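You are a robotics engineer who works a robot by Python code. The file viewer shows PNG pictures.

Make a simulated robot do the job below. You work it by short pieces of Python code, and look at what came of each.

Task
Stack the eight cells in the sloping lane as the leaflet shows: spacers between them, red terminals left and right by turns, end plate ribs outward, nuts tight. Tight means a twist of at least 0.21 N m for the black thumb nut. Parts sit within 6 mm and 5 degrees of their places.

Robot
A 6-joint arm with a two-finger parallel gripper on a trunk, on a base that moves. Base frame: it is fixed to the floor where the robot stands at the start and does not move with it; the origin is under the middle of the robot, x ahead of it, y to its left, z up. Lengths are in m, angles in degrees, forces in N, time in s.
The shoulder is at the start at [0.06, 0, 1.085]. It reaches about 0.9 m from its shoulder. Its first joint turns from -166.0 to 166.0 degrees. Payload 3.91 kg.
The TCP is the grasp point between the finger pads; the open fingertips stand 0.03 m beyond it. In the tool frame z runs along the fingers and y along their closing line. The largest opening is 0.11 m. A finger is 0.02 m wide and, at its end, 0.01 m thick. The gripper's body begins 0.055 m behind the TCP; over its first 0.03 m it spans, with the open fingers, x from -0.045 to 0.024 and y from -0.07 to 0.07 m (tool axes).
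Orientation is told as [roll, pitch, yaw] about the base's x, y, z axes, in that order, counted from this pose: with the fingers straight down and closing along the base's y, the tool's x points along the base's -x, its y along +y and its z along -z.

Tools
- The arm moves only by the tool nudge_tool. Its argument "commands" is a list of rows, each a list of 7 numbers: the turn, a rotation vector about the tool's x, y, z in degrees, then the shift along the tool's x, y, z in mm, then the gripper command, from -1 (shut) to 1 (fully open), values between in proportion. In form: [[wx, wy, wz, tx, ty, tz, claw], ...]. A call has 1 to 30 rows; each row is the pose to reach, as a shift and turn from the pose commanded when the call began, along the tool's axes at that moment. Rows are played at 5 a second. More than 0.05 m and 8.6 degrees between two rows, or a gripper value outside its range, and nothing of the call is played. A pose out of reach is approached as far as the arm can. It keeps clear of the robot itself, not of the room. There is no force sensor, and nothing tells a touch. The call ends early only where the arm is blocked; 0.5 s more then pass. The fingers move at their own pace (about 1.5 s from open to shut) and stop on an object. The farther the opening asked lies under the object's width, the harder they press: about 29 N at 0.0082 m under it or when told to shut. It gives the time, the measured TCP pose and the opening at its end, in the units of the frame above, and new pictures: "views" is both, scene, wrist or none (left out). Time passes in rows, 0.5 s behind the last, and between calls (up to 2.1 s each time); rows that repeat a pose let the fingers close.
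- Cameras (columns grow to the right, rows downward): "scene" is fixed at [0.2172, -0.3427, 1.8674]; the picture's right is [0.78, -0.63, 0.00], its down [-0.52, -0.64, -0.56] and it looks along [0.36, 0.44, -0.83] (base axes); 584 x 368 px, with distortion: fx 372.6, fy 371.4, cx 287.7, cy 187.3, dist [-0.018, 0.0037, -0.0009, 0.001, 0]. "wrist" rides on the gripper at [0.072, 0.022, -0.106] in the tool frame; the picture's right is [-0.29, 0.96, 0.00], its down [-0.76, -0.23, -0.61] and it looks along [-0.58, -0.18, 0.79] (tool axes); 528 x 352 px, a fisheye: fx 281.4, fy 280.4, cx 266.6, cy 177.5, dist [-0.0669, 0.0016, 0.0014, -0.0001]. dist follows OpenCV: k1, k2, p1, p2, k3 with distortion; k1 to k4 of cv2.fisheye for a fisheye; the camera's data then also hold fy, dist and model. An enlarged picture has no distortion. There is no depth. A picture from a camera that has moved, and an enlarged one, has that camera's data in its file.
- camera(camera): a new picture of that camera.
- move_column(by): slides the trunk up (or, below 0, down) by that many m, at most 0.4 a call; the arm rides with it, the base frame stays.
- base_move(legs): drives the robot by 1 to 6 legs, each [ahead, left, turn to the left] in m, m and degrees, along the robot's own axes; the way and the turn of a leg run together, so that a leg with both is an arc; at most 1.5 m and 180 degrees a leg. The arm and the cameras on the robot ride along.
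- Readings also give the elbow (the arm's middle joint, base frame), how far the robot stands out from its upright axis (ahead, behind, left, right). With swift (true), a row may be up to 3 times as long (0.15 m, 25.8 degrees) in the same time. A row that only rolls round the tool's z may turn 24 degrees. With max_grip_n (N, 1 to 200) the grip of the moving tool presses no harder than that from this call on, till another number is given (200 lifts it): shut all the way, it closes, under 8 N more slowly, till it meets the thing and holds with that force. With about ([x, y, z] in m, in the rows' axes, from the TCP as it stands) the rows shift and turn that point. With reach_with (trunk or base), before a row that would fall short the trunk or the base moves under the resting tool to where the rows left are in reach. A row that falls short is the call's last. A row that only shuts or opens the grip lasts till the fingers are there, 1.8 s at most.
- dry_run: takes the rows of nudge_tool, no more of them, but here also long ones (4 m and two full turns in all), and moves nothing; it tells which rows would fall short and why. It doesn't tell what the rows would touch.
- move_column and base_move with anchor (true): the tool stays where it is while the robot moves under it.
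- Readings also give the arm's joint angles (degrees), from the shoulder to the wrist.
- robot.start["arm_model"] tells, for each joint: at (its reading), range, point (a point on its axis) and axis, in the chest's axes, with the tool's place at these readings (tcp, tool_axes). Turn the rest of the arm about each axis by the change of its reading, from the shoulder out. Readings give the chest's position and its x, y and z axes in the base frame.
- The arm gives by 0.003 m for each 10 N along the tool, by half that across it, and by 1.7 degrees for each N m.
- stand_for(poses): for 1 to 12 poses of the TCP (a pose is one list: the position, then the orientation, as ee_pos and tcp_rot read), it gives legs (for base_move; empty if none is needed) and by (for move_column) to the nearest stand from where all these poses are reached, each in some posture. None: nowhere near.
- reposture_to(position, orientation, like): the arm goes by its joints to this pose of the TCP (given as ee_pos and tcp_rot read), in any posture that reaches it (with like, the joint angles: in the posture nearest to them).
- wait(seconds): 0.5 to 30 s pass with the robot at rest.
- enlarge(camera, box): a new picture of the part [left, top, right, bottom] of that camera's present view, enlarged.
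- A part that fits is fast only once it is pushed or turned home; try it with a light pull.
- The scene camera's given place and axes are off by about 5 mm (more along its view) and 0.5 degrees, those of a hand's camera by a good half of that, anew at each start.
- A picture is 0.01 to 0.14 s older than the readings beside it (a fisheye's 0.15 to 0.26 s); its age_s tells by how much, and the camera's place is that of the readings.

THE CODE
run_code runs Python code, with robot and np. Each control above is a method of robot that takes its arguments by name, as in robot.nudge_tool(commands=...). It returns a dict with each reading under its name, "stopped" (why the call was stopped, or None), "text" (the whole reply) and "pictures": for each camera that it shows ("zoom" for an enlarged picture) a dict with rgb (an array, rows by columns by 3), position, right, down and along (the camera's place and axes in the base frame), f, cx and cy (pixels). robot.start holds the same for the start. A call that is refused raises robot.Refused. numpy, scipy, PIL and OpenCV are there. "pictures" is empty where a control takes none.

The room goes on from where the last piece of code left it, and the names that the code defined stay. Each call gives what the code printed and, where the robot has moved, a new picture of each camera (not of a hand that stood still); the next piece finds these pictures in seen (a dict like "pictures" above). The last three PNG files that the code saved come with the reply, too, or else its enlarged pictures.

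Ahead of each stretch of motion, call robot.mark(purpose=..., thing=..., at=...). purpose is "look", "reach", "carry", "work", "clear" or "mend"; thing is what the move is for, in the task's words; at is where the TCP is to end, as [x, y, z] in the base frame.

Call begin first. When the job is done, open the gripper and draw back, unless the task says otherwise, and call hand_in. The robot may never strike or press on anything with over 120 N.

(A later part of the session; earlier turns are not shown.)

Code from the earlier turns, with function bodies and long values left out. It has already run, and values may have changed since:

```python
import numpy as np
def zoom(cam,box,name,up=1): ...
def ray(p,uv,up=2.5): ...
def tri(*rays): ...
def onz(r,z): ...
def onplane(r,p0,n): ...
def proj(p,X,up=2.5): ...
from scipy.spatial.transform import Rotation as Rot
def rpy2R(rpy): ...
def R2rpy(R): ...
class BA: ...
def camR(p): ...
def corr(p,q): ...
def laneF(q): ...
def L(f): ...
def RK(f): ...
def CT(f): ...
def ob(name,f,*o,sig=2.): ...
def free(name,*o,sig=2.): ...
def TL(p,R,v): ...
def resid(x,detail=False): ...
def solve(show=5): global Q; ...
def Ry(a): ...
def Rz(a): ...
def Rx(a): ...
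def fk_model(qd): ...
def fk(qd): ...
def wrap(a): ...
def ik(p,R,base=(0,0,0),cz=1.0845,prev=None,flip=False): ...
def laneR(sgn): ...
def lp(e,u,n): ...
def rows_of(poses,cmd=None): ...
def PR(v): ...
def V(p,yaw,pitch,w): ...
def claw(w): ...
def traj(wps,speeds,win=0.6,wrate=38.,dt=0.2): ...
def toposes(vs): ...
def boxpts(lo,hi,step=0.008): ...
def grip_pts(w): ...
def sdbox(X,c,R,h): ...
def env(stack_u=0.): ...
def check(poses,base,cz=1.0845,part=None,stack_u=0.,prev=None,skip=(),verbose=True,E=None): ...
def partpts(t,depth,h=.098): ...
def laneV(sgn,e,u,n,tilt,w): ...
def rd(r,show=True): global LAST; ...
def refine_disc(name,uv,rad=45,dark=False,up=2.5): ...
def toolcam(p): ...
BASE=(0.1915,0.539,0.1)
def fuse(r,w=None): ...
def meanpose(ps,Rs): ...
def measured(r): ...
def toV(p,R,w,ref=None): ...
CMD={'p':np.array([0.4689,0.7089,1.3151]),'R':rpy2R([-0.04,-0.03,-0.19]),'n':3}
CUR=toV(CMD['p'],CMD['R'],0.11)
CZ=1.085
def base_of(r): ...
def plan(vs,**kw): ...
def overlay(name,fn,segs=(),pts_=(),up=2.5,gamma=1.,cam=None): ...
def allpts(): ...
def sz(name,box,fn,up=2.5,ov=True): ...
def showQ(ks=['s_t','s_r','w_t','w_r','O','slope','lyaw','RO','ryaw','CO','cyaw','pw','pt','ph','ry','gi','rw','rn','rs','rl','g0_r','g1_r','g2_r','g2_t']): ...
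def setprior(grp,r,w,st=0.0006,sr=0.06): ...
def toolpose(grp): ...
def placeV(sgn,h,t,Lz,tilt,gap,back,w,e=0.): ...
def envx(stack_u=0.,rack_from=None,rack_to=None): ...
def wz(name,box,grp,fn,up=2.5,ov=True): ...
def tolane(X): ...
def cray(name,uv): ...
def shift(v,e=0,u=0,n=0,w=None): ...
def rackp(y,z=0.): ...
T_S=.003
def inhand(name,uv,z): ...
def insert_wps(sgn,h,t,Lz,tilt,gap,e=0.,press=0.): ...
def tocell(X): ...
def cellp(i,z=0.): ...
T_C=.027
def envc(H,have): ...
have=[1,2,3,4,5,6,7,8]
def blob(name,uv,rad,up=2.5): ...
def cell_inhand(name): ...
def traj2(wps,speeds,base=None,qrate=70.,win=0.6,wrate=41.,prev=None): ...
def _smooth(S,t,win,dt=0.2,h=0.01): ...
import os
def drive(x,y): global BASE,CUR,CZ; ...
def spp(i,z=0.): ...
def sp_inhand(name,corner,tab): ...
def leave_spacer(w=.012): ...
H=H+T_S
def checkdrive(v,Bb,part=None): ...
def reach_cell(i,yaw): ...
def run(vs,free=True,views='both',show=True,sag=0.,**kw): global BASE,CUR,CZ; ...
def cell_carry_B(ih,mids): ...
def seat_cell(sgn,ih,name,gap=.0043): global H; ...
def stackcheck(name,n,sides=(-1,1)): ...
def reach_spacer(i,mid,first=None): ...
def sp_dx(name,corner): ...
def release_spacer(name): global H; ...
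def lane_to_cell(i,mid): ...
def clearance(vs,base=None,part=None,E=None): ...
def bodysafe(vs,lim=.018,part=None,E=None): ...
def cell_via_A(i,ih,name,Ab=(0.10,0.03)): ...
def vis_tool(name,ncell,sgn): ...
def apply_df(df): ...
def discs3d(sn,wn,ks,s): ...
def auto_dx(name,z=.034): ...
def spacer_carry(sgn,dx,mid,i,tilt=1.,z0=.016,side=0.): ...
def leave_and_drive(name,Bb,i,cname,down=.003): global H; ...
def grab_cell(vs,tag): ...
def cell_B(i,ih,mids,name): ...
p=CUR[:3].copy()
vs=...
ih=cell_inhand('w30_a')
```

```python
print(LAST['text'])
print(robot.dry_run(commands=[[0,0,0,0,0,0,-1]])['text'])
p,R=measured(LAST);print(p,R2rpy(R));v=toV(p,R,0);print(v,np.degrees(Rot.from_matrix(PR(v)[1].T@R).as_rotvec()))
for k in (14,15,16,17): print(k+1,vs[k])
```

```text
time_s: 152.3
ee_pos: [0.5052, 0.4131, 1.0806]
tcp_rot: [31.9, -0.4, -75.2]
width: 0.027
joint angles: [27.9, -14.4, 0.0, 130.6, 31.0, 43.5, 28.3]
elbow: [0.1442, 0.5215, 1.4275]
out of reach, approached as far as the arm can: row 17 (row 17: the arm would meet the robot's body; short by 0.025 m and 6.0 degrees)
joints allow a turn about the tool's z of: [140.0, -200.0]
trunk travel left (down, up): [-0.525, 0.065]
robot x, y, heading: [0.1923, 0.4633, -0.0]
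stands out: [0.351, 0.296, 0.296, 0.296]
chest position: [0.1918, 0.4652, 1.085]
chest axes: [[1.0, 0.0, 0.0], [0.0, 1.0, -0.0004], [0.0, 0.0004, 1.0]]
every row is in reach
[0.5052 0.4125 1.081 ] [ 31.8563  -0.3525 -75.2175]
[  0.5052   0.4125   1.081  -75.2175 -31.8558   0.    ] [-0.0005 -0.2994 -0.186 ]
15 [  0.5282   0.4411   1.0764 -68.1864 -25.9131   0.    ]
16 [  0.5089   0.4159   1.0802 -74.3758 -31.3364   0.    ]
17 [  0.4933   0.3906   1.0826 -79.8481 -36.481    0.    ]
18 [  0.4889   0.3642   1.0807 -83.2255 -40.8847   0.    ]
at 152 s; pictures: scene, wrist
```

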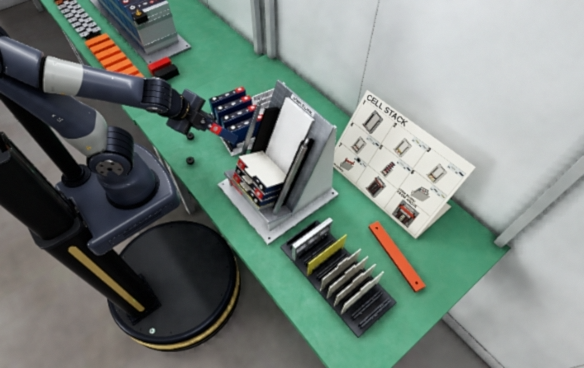

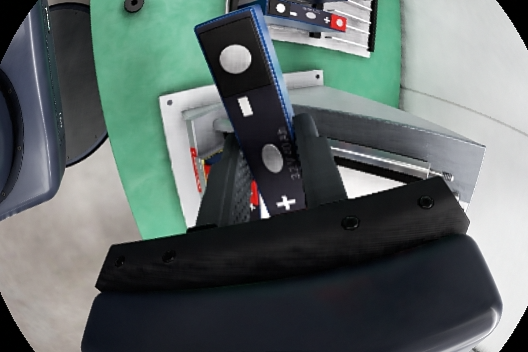

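```python
CUR=V([.5057,.4125,1.0815],-75.2,-31.95,0);CMD['p'],CMD['R']=PR(CUR);CMD['n']=2
def plan(vs,**kw):
    qs=check(toposes(vs),BASE,CZ,prev=np.array(LAST['joint angles'],float),**kw)
    assert qs is not None and len(vs)<=30
    t=robot.dry_run(commands=rows_of(toposes(vs)))['text']
    assert t.startswith('every row is in reach'),t
    return qs
_run=run
def run(vs,**kw):
    c=dict(CMD);r=_run(vs,**kw)
    assert 'out of reach' not in r['text'],r['text']
    return r
part=partpts(T_C,.022,.097)
iw,isp=insert_wps(1,H,T_C,ih[1]+.097,9,.0043,e=-ih[0])
vs=traj2([CUR,V([.497,.345,1.062],-85,-42,0),iw[0],iw[1]],[.18,.2,.12],win=0.7)
qs=plan(vs,part=part,E=envc(H,have));bodysafe(vs,part=part);print(qs[:,1].round(1))
```

```text
rows 11 qmin [ 29. -14.   0. 131.  32.  42. -54.] qmax [ 67.  20.   0. 134.  95.  50.  27.] dqmax [ 8.  7.  0.  2. 10.  3. 14.]
  near: {'part/stack': (np.float64(16.3), 10), 'part/tabs': (np.float64(16.3), 10), 'part/rod1': (np.float64(23.4), 9), 'part/rod-1': (np.float64(22.4), 8), 'part/rail1': (np.float64(9.3), 10), 'part/rail-1': (np.float64(9.0), 10)}
Traceback (most recent call last):
  File "code76", line 17, in <module>
    qs=plan(vs,part=part,E=envc(H,have));bodysafe(vs,part=part);print(qs[:,1].round(1))
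  File "code76", line 7, in plan
    assert t.startswith('every row is in reach'),t
           ~~~~~~~~~~~~^^^^^^^^^^^^^^^^^^^^^^^^^
AssertionError: would fall short: row 2, 3, 4, 5, 6, 7, 8, 9, 10, 11 (row 2: the arm would meet the robot's body; short by 0.01 m and 2.0 degrees; another posture of the arm reaches the last pose; with reach_with the robot looks for a place from which the rows are in reach)
at 152 s; pictures: scene, wrist
```

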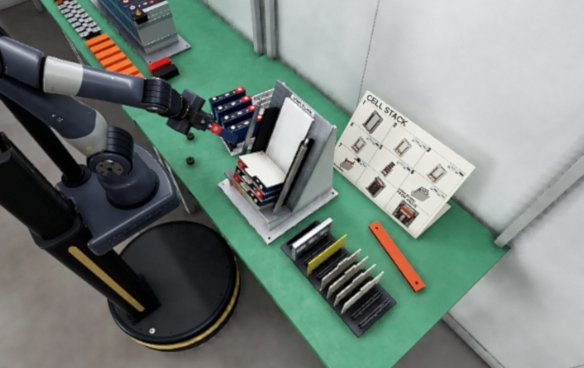

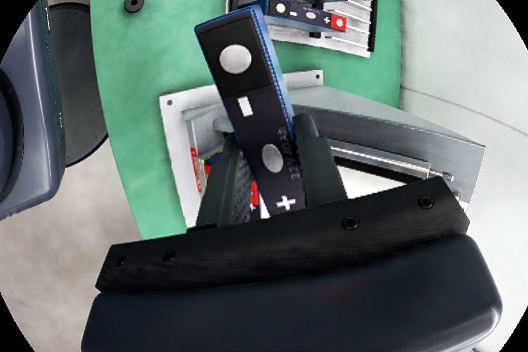

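```python
for mid in [[V([.503,.39,1.05],-79,-37,0),V([.495,.33,1.04],-87,-46,0)],[V([.505,.395,1.055],-78,-36,0),V([.50,.33,1.045],-87,-46,0)],[V([.50,.37,1.045],-82,-42,0)]]:
    vs=traj2([CUR]+mid+[iw[0],iw[1]],[.15]*len(mid)+[.2,.12],win=0.7)
    try:
        qs=plan(vs,part=part,E=envc(H,have));bodysafe(vs,part=part);print('OK',qs[:,0].round(),qs[:,1].round(1));good=vs
    except AssertionError as ex: print(ex)
```

```text
rows 12 qmin [ 29. -14.   0. 131.  32.  37. -54.] qmax [ 67.  20.   0. 137.  95.  50.  27.] dqmax [ 8.  5.  0.  3. 10.  5. 14.]
  near: {'part/rod1': (np.float64(23.4), 10), 'part/stack': (np.float64(5.5), 4), 'part/tabs': (np.float64(12.0), 5), 'part/rail1': (np.float64(9.3), 11), 'part/rail-1': (np.float64(9.0), 11), 'part/rod-1': (np.float64(22.4), 9)}
would fall short: row 2, 3, 4, 5, 6, 7, 8, 9, 10, 11, 12 (row 2: the arm would meet the robot's body; short by 0.005 m and 1.0 degrees; another posture of the arm reaches the last pose; with reach_with the robot looks for a place from which the rows are in reach)
rows 11 qmin [ 29. -14.   0. 131.  32.  38. -54.] qmax [ 67.  20.   0. 136.  95.  50.  27.] dqmax [ 8.  6.  0.  3. 11.  4. 15.]
  near: {'part/rod1': (np.float64(23.4), 8), 'part/stack': (np.float64(11.1), 3), 'part/tabs': (np.float64(14.8), 4), 'part/rod-1': (np.float64(22.4), 10), 'part/rail1': (np.float64(9.3), 10), 'part/rail-1': (np.float64(9.0), 10)}
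would fall short: row 2, 3, 4, 5, 6, 7, 8, 9 (row 2: the arm would meet the robot's body; short by 0.006 m and 1.0 degrees; another posture of the arm reaches the last pose; with reach_with the robot looks for a place from which the rows are in reach)
rows 11 qmin [ 29. -14.   0. 131.  32.  38. -54.] qmax [ 67.  20.   0. 137.  95.  50.  27.] dqmax [ 8.  6.  0.  3. 11.  5. 15.]
  near: {'part/stack': (np.float64(12.6), 3), 'part/tabs': (np.float64(16.3), 10), 'part/rod1': (np.float64(23.4), 8), 'part/rod-1': (np.float64(22.4), 10), 'part/rail1': (np.float64(9.3), 10), 'part/rail-1': (np.float64(9.0), 10)}
would fall short: row 2, 3, 4, 5, 6, 7, 8, 9, 10, 11 (row 2: the arm would meet the robot's body; short by 0.008 m and 2.0 degrees; another posture of the arm reaches the last pose; with reach_with the robot looks for a place from which the rows are in reach)
at 152 s; pictures: scene, wrist
```

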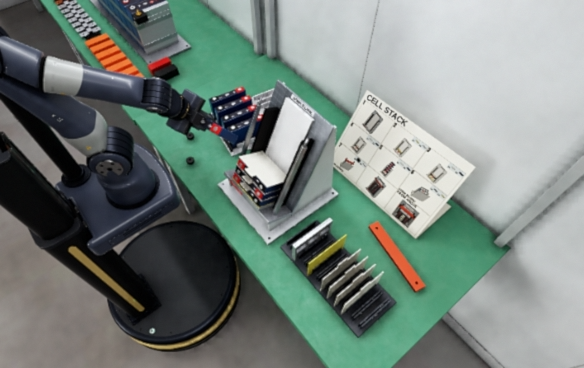

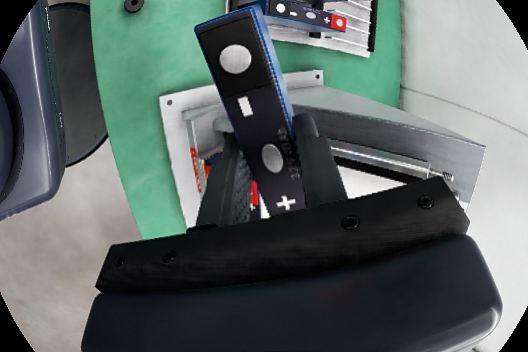

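```python
def world_fk(qq):
    p,R,_,_=fk(qq);Rb=Rz(BASE[2]);return Rb@p+[BASE[0],BASE[1],CZ],Rb@R
q0=np.array(LAST['joint angles'],float)
ELB={}
for q1 in [-40,-20,0,10,20,30,40,50,60,70,80]:
    seq=[np.array([25,0,0,125,31,43,28.]),np.array([(25+q1)/2,10,0,120,31,43,28.]),np.array([q1,10,0,120,31,43,28.])]+[np.array([q1,b,0,120,31,43,28.]) for b in range(4,-32,-2)]
    t=robot.dry_run(commands=rows_of([(*world_fk(s),-1) for s in seq]))['text']
    if t.startswith('every'): ELB[q1]=-32
    else:
        k=int(t.split('row ')[1].split(',')[0].split(' ')[0]);ELB[q1]=seq[k-1][1]
    print(q1,ELB[q1],t[-0:][:0])
vs=traj2([CUR,V([.497,.345,1.062],-85,-42,0),iw[0],iw[1]],[.18,.2,.12],win=0.7)
qs=check(toposes(vs),BASE,CZ+.06,prev=q0,part=part,E=envc(H,have));print(qs[:,0].round(),qs[:,1].round())
```

```text
-40 -32 
-20 -32 
0 -30.0 
10 -30.0 
20 -32 
30 -14.0 
40 -14.0 
50 -14.0 
60 -14.0 
70 -14.0 
80 -32 
rows 11 qmin [ 29.  -4.   0. 131.  46.  30. -73.] qmax [ 67.  34.   0. 140. 107.  51.  10.] dqmax [ 8.  6.  0.  3. 13.  6. 17.]
  near: {'part/stack': (np.float64(16.3), 10), 'part/tabs': (np.float64(16.3), 10), 'part/rod1': (np.float64(23.4), 9), 'part/rod-1': (np.float64(22.4), 8), 'part/rail1': (np.float64(9.3), 10), 'part/rail-1': (np.float64(9.0), 10)}
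[29. 32. 39. 48. 56. 62. 67. 66. 65. 64. 64.] [-4. -3. -0.  4. 10. 16. 22. 28. 32. 34. 34.]
at 152 s; pictures: scene, wrist
```

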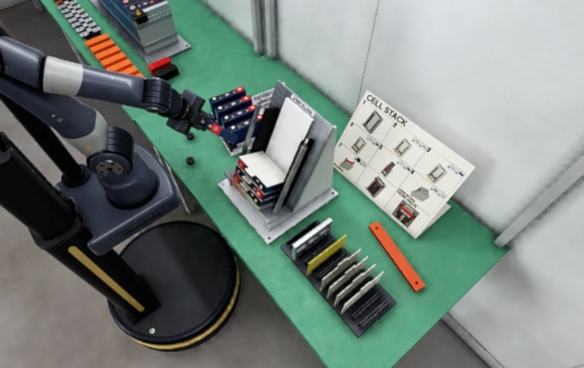

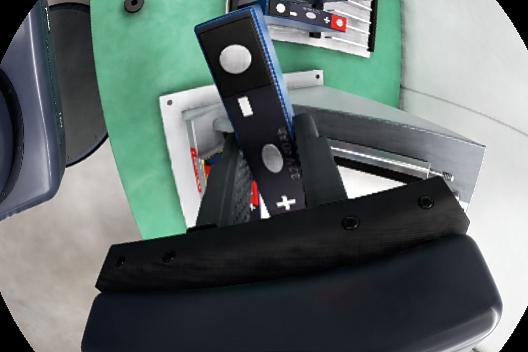

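```python
robot.mark(purpose='carry',thing='fourth cell',at=[float(v) for v in iw[-1][:3]])
r=rd(robot.move_column(by=0.06,anchor=True));print(r['text'])
r['pictures']['wrist']=robot.camera(camera='wrist')['pictures']['wrist']
BASE,CZ=base_of(r);p,R=measured(r);print(p-CMD['p'],np.degrees(Rot.from_matrix(R@CMD['R'].T).as_rotvec()))
CMD['p']=0.4*CMD['p']+0.6*(p+[0,0,.001]);CMD['n']=2;CUR[:3]=CMD['p']
vs=traj2([CUR,V([.495,.345,1.068],-85,-42,0),iw[0],iw[1]],[.18,.2,.12],win=0.7)
plan(vs,part=part,E=envc(H,have));bodysafe(vs,part=part)
r=run(vs,sag=.001)
wz('w31_a',[130,0,400,230],'g31','a.png');ih=cell_inhand('w31_a');df=vis_tool('w31_a',3,1)
```

```text
t 153.9 p [0.5049, 0.4136, 1.0805] rpy [32.3, -0.1, -75.3] w 0.027 q [28.1, -4.2, 0.0, 137.4, 45.9, 30.1, 10.0] base [0.1923, 0.4633, -0.0] chest [0.1916, 0.4647, 1.146] stopped None
time_s: 153.9
ee_pos: [0.5049, 0.4136, 1.0805]
tcp_rot: [32.3, -0.1, -75.3]
width: 0.027
joint angles: [28.1, -4.2, 0.0, 137.4, 45.9, 30.1, 10.0]
elbow: [0.2038, 0.493, 1.5059]
trunk travel left (down, up): [-0.585, 0.005]
robot x, y, heading: [0.1923, 0.4633, -0.0]
stands out: [0.351, 0.296, 0.296, 0.296]
chest position: [0.1916, 0.4647, 1.146]
chest axes: [[1.0, 0.0, -0.0001], [0.0, 1.0, -0.0004], [0.0001, 0.0004, 1.0]]
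[-0.0007  0.0008 -0.0002] [-0.1139 -0.2983 -0.0368]
rows 11 qmin [ 28.  -4.   0. 131.  46.  30. -74.] qmax [ 67.  34.   0. 140. 108.  51.  10.] dqmax [ 8.  8.  0.  3. 11.  6. 15.]
  near: {'part/stack': (np.float64(16.3), 10), 'part/tabs': (np.float64(16.3), 10), 'part/rod1': (np.float64(23.4), 8), 'part/rod-1': (np.float64(22.4), 9), 'part/rail1': (np.float64(9.3), 10), 'part/rail-1': (np.float64(9.0), 10)}
t 156.9 p [0.5291 0.2522 1.0181] err mm [ 1.7 -0.1  0.4] deg [-0.13  0.06 -0.03] w 0.027 q [63.3, 34.3, 0.0, 131.4, 108.0, 51.2, -73.9] cz 1.1459 stopped None
in hand: dx 0.6  top z 8.2  dy -0.0 res [-0.   0.   0.1 -0. ] areas 12445 5724 [550.1 532. ] [690.9 923.1]
   2 0.054 [  4.6 -15.3] 1.02 True
   2 0 [23.5 -9.8] 2.88 False
   2 -0.054 [  3.9 -11.7] 1.03 True
   3 0.054 [  7.1 -10.5] 0.99 True
   3 0 [16.5 -7.7] 1.63 False
   3 -0.054 [-2.4  1.8] 0.75 False
true [ -2.  152.6 156.2] cmd [ -0.6 153.7 155.2] diff [-1.4 -1.1  1. ] res [ 1.2  2.4  0.   1.7 -1.2 -3.  -0.7 -0.5  2.6]
at 157 s; pictures: scene, wrist, a.png
```

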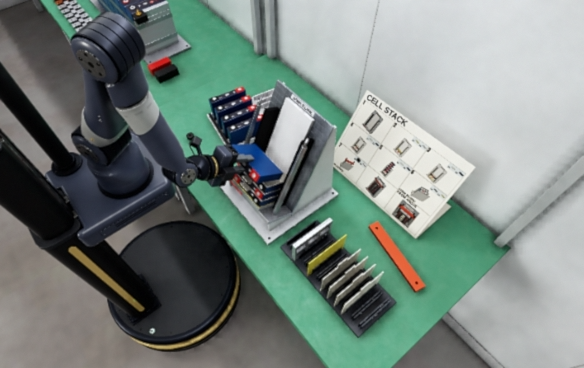

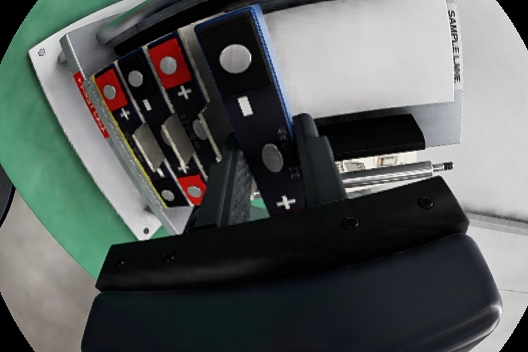

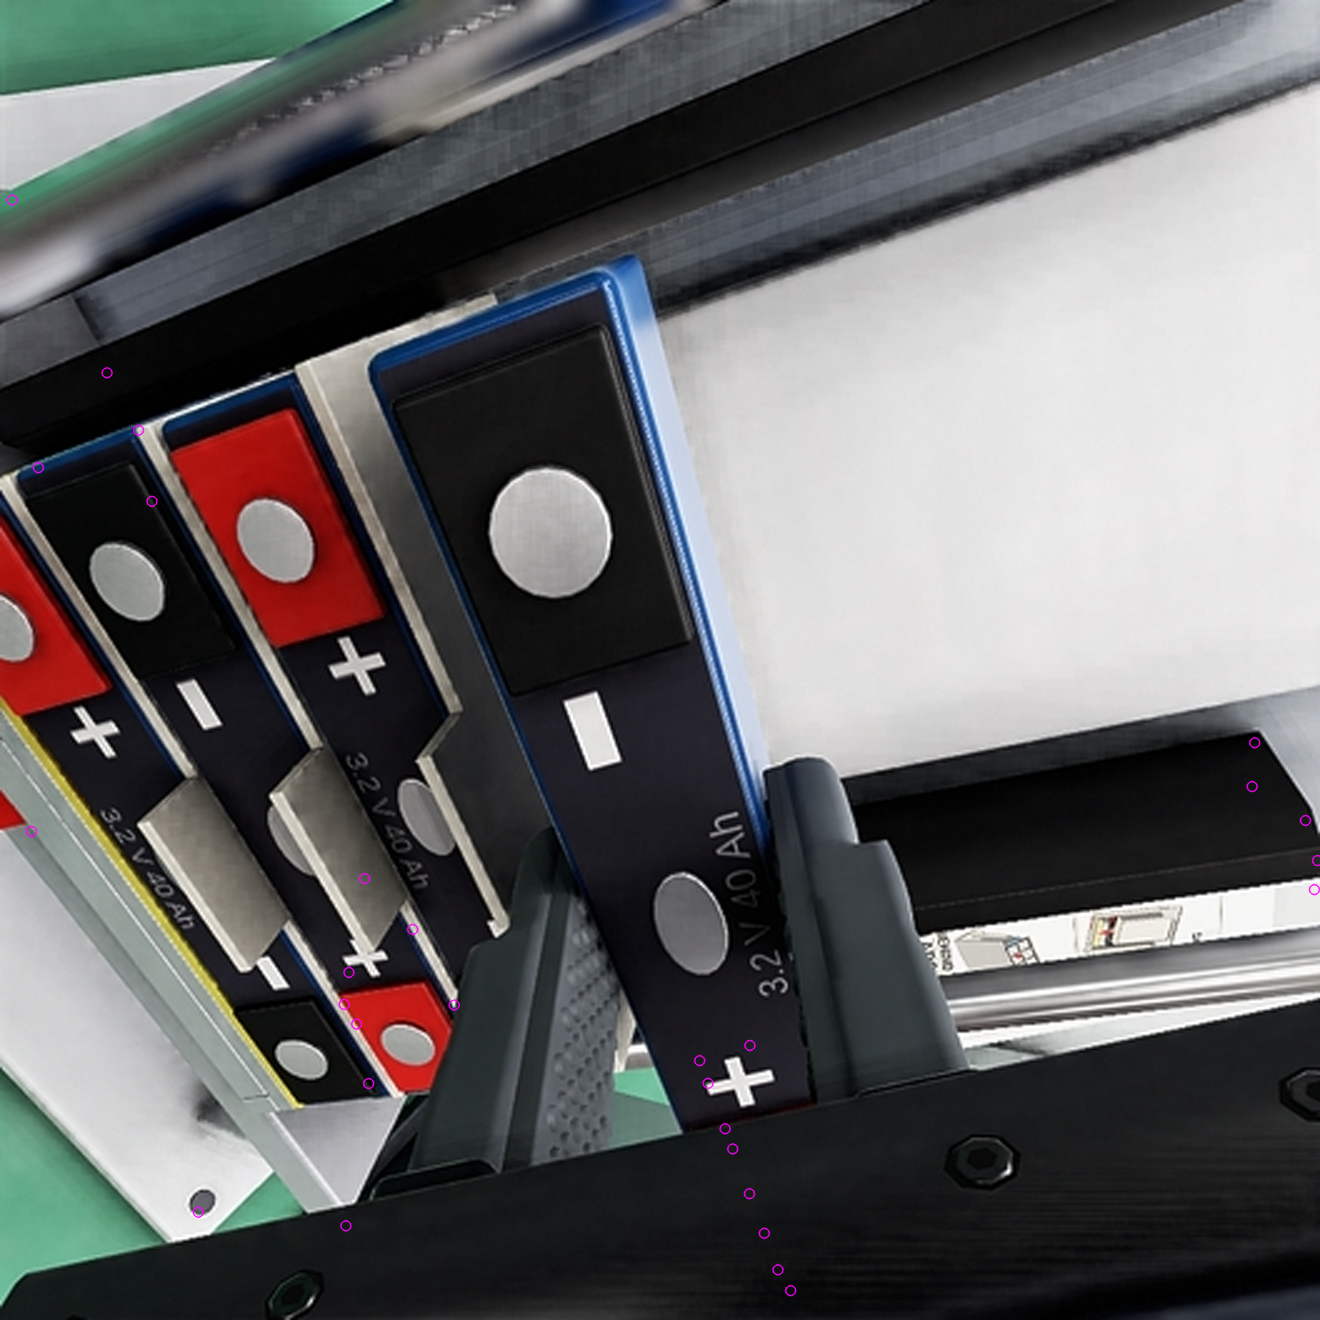

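```python
df[0]*=1.25;apply_df(df)
seat_cell(1,ih,'fourth cell')
wz('w32_a',[130,0,400,230],'g32','a.png',ov=False)
sz('s32',[205,110,305,210],'c.png',ov=False);discs3d('s32','w32_a',[1,2,3],1);stackcheck('s32',4,(-1,))
```

```text
t 158.7 p [0.5681 0.2537 0.9858] err mm [ 0.2  2.1 -0.6] deg [-0.03 -0.03  0.11] w 0.027 q [55.4, 42.5, 0.0, 127.3, 119.1, 51.4, -79.5] cz 1.1459 stopped None
lane err [ 2.1 -0.4 -0.4]
t 161.4 p [0.5356 0.2537 1.0002] err mm [ 0.4  1.6 -1.2] deg [ 0.03 -0.02  0.08] w 0.032 q [61.8, 38.8, 0.0, 130.6, 112.1, 52.2, -78.2] cz 1.1459 stopped None
cell 2 [55.8 60.  98. ] [np.float64(2.0), np.float64(2.0)] wrist only [ 55.8  60.7 102. ]
cell 3 [ 54.1  87.9 100.5] [np.float64(1.5), np.float64(1.5)] wrist only [ 54.9  90.5 102. ]
cell 4 [ 54.1 117.2  98.2] [np.float64(1.8), np.float64(1.8)] wrist only [ 55.5 120.4 102. ]
cell 1 side -1 u 30.9 n 103.2 area 750
cell 2 side -1 u 61.0 n 103.5 area 773
cell 3 side -1 u 89.5 n 102.4 area 839
cell 4 side -1 u 120.3 n 103.2 area 864
at 161 s; pictures: scene, wrist, a.png, c.png
```

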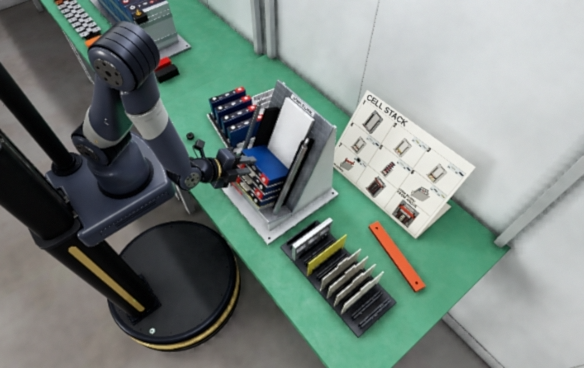

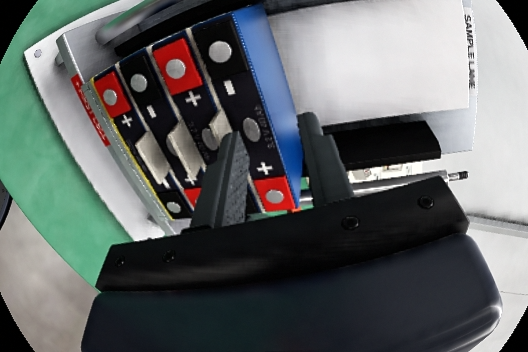

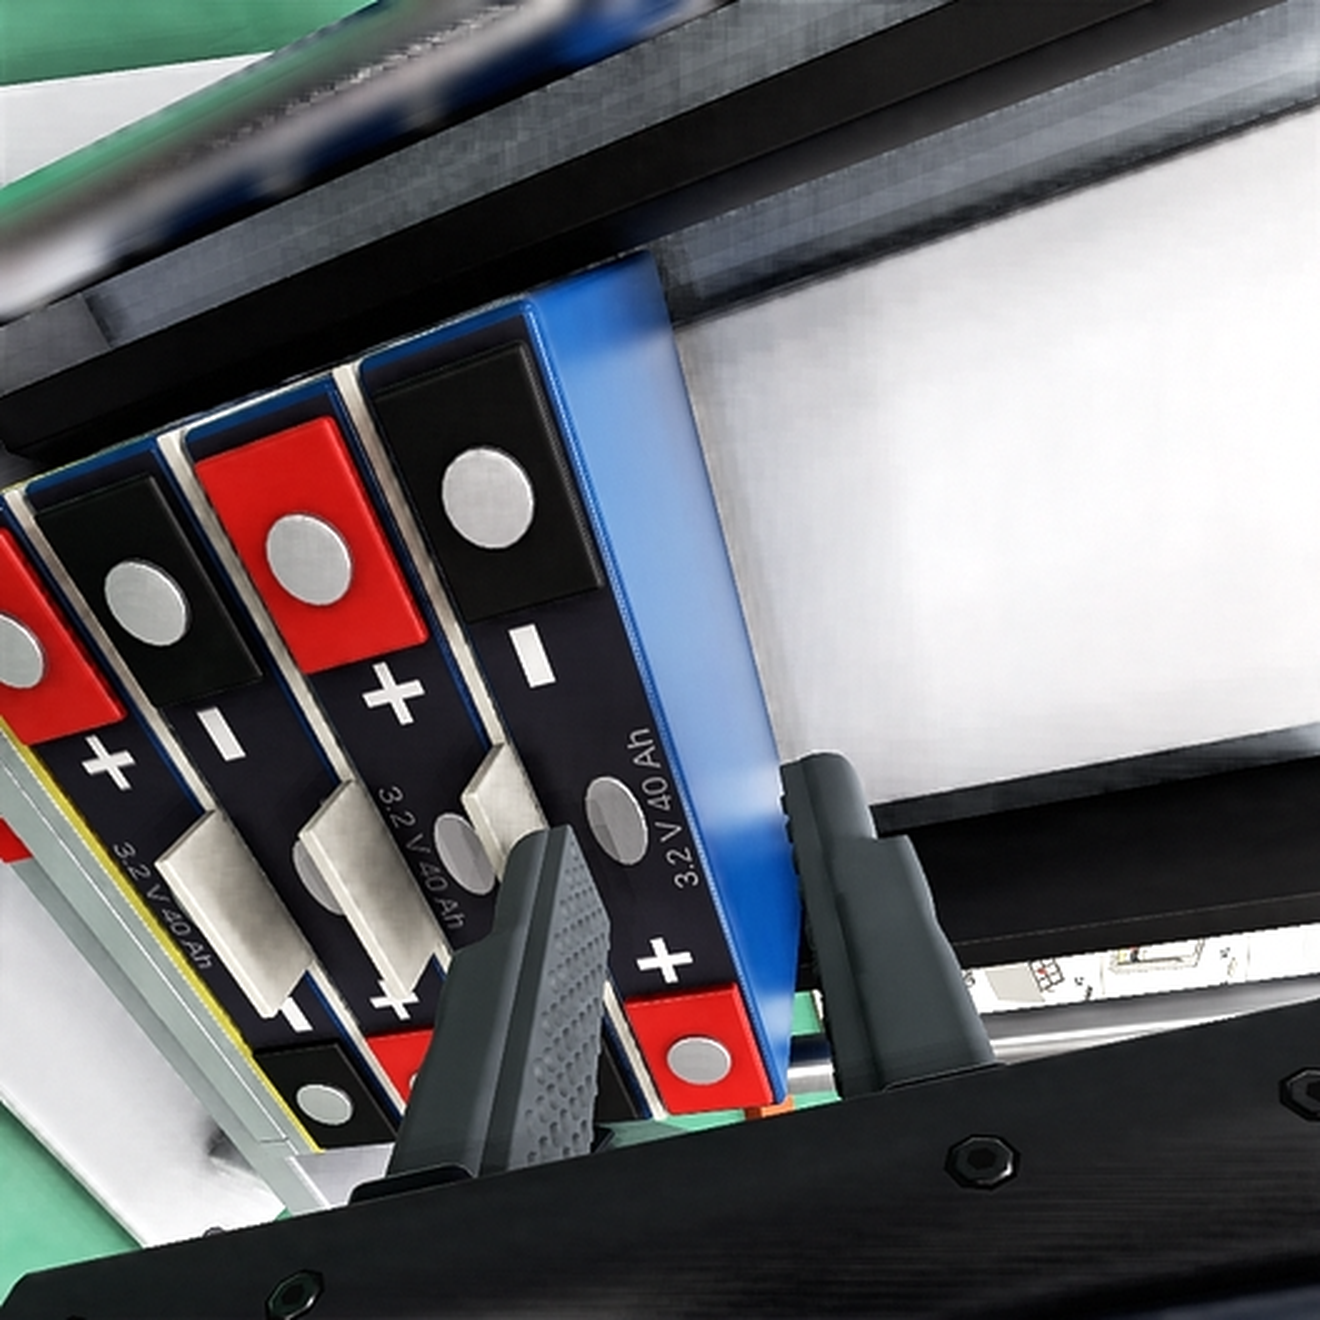

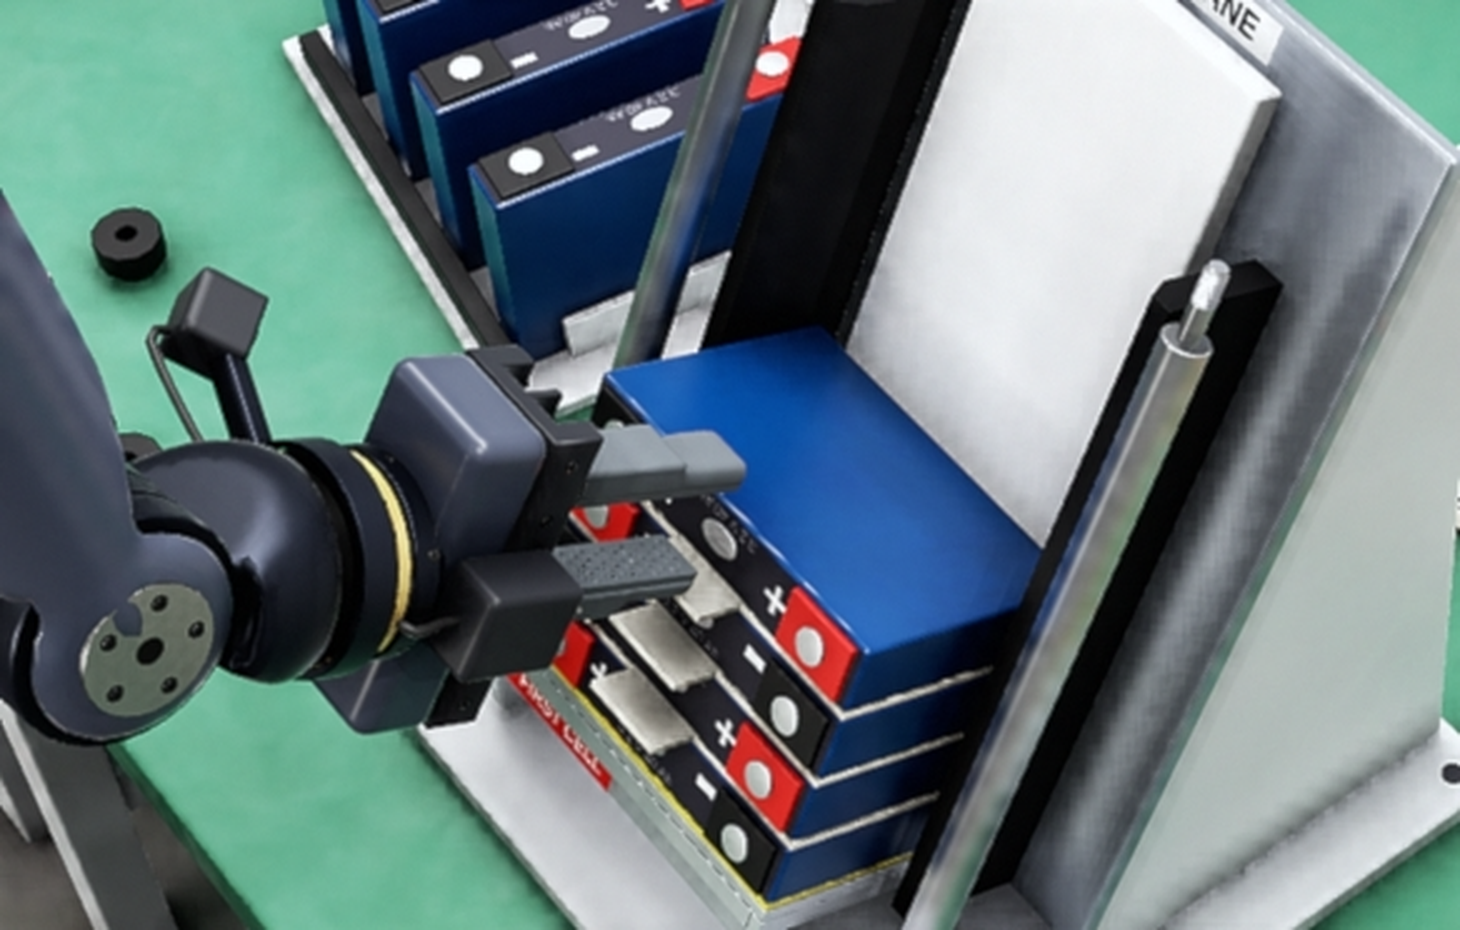

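```python
def do_spacer(i,sgn,mid1,mid2,name,tag,side=0.):
    vs,gp=reach_spacer(i,mid1);bodysafe(vs)
    robot.mark(purpose='reach',thing=name,at=[float(v) for v in gp])
    r=run(vs,free=False);assert .001<r['width']<.0035
    z0=.016+float(np.clip(.6*(measured(r)[0][2]-gp[2]),-.001,.0015))
    wz('w'+tag,[170,0,340,230],'g'+tag,'t.png',ov=False);os.remove('t.png');dx=auto_dx('w'+tag)-.0003
    assert abs(dx)<.003
    return dx,z0
def lay_spacer(i,sgn,dx,z0,mid2,name,side=0.):
    vs=spacer_carry(sgn,dx,mid2,i,z0=z0,side=side)
    robot.mark(purpose='carry',thing=name,at=[float(v) for v in vs[-1][:3]])
    r=run(vs,free=False);print('lane err',(tolane(measured(r)[0])-tolane(CUR[:3])).round(1))
dx,z0=do_spacer(2,1,V([.52,.10,1.05],-50,-27,.016),None,'fourth spacer','33')
lay_spacer(2,1,dx,z0,V([.495,.09,1.10],-50,-24,0),'fourth spacer',side=.018)
wz('w34_a',[130,0,400,230],'g34','a.png',ov=False)
sz('s34',[205,105,305,205],'b.png',ov=False)
```

```text
rows 21 qmin [ 60.  30.   0.  20.   0.  49. -77.] qmax [ 68.  84.   0. 131. 111.  78. -29.] dqmax [ 2.  5.  0.  8. 14.  4. 10.]
  near: {'fingers/stack': (np.float64(15.1), 0), 'fingers/tabs': (np.float64(0.1), 0), 'fingers/rack': (np.float64(4.2), 20)}
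t 167.0 p [ 0.5925 -0.1182  0.8982] err mm [-2.6 -0.4 -0.7] deg [ 0.03  0.03 -0.18] w 0.0021 q [59.5, 82.9, 0.0, 22.1, 0.0, 74.9, -58.5] cz 1.1455 stopped None
edge ends at 73.5 levels 252.0 128.0
rows 27 qmin [ 59.  24.   0.  21.   0.  59. -86.] qmax [ 77.  83.   0. 135. 117.  80. -27.] dqmax [ 3.  6.  0.  8. 12.  3. 11.]
  near: {'fingers/s3': (np.float64(19.3), 0), 'fingers/t3': (np.float64(18.5), 0), 'part/table': (np.float64(9.0), 0), 'part/s3': (np.float64(27.0), 0), 'part/t3': (np.float64(27.0), 0), 'part/stack': (np.float64(2.0), 26), 'part/tabs': (np.float64(2.0), 26), 'part/rod-1': (np.float64(18.2), 15), 'part/rod1': (np.float64(22.3), 23), 'part/rail1': (np.float64(1.4), 23), 'part/rail-1': (np.float64(2.6), 24), 'fingers/tabs': (np.float64(-4.7), 26), 'fingers/stack': (np.float64(0.1), 26), 'part/floor': (np.float64(0.3), 26), 'part/gusset': (np.float64(5.6), 26), 'part/back': (np.float64(10.3), 26)}
Traceback (most recent call last):
  File "code81", line 15, in <module>
    lay_spacer(2,1,dx,z0,V([.495,.09,1.10],-50,-24,0),'fourth spacer',side=.018)
    ~~~~~~~~~~^^^^^^^^^^^^^^^^^^^^^^^^^^^^^^^^^^^^^^^^^^^^^^^^^^^^^^^^^^^^^^^^^^
  File "code81", line 11, in lay_spacer
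    vs=spacer_carry(sgn,dx,mid2,i,z0=z0,side=side)
  File "code71", line 14, in spacer_carry
    qs=plan(vs,part=part,E=E);assert qs is not None;bodysafe(vs,part=part,E=E);sp_have.remove(i);return vs
                                                    ~~~~~~~~^^^^^^^^^^^^^^^^^^
  File "code66", line 17, in bodysafe
    assert not bad,bad
           ^^^^^^^
AssertionError: {('part', 'gusset'): np.float64(5.6)}
at 167 s; pictures: scene, wrist, 254_zoom.png
```

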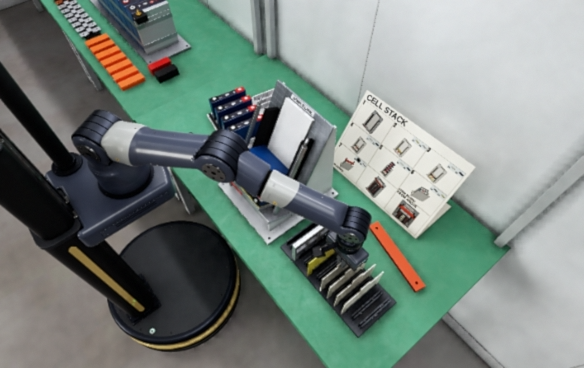

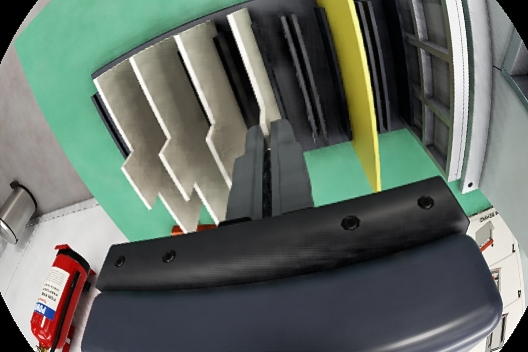

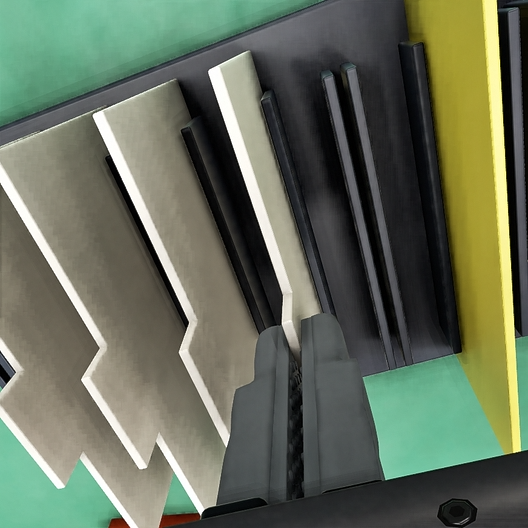

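```python
_env=env
def env(stack_u=0.):
    E=_env(stack_u);O,A=laneF(Q)
    E['gusset']=(O+A@np.array([0,.15,-.06]),A,np.array([.127,.15,.04]))
    E['gusset2']=(np.array([.735,O[1],.88]),np.eye(3),np.array([.035,.127,.12]))
    return E
lay_spacer(2,1,dx,z0,V([.495,.09,1.10],-50,-24,0),'fourth spacer',side=.018)
wz('w34_a',[130,0,400,230],'g34','a.png',ov=False)
sz('s34',[205,105,305,205],'b.png',ov=False)
```

```text
rows 27 qmin [ 59.  24.   0.  21.   0.  59. -86.] qmax [ 77.  83.   0. 135. 117.  80. -27.] dqmax [ 3.  6.  0.  8. 12.  3. 11.]
  near: {'fingers/s3': (np.float64(19.3), 0), 'fingers/t3': (np.float64(18.5), 0), 'part/table': (np.float64(9.0), 0), 'part/s3': (np.float64(27.0), 0), 'part/t3': (np.float64(27.0), 0), 'part/stack': (np.float64(2.0), 26), 'part/tabs': (np.float64(2.0), 26), 'part/rod-1': (np.float64(18.2), 15), 'part/rod1': (np.float64(22.3), 23), 'part/rail1': (np.float64(1.4), 23), 'part/rail-1': (np.float64(2.6), 24), 'fingers/tabs': (np.float64(-4.7), 26), 'fingers/stack': (np.float64(0.1), 26), 'part/floor': (np.float64(0.3), 26), 'part/back': (np.float64(10.3), 26), 'part/gusset': (np.float64(20.3), 26)}
t 173.2 p [0.5446 0.253  0.9937] err mm [-0.1 -0.2 -1.6] deg [ 0.15 -0.2   0.08] w 0.0021 q [62.8, 46.4, 0.0, 130.0, 116.3, 63.3, -86.3] cz 1.1444 stopped None
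lane err [-0.2 -1.5 -0.6]
at 173 s; pictures: scene, wrist, a.png, b.png
```

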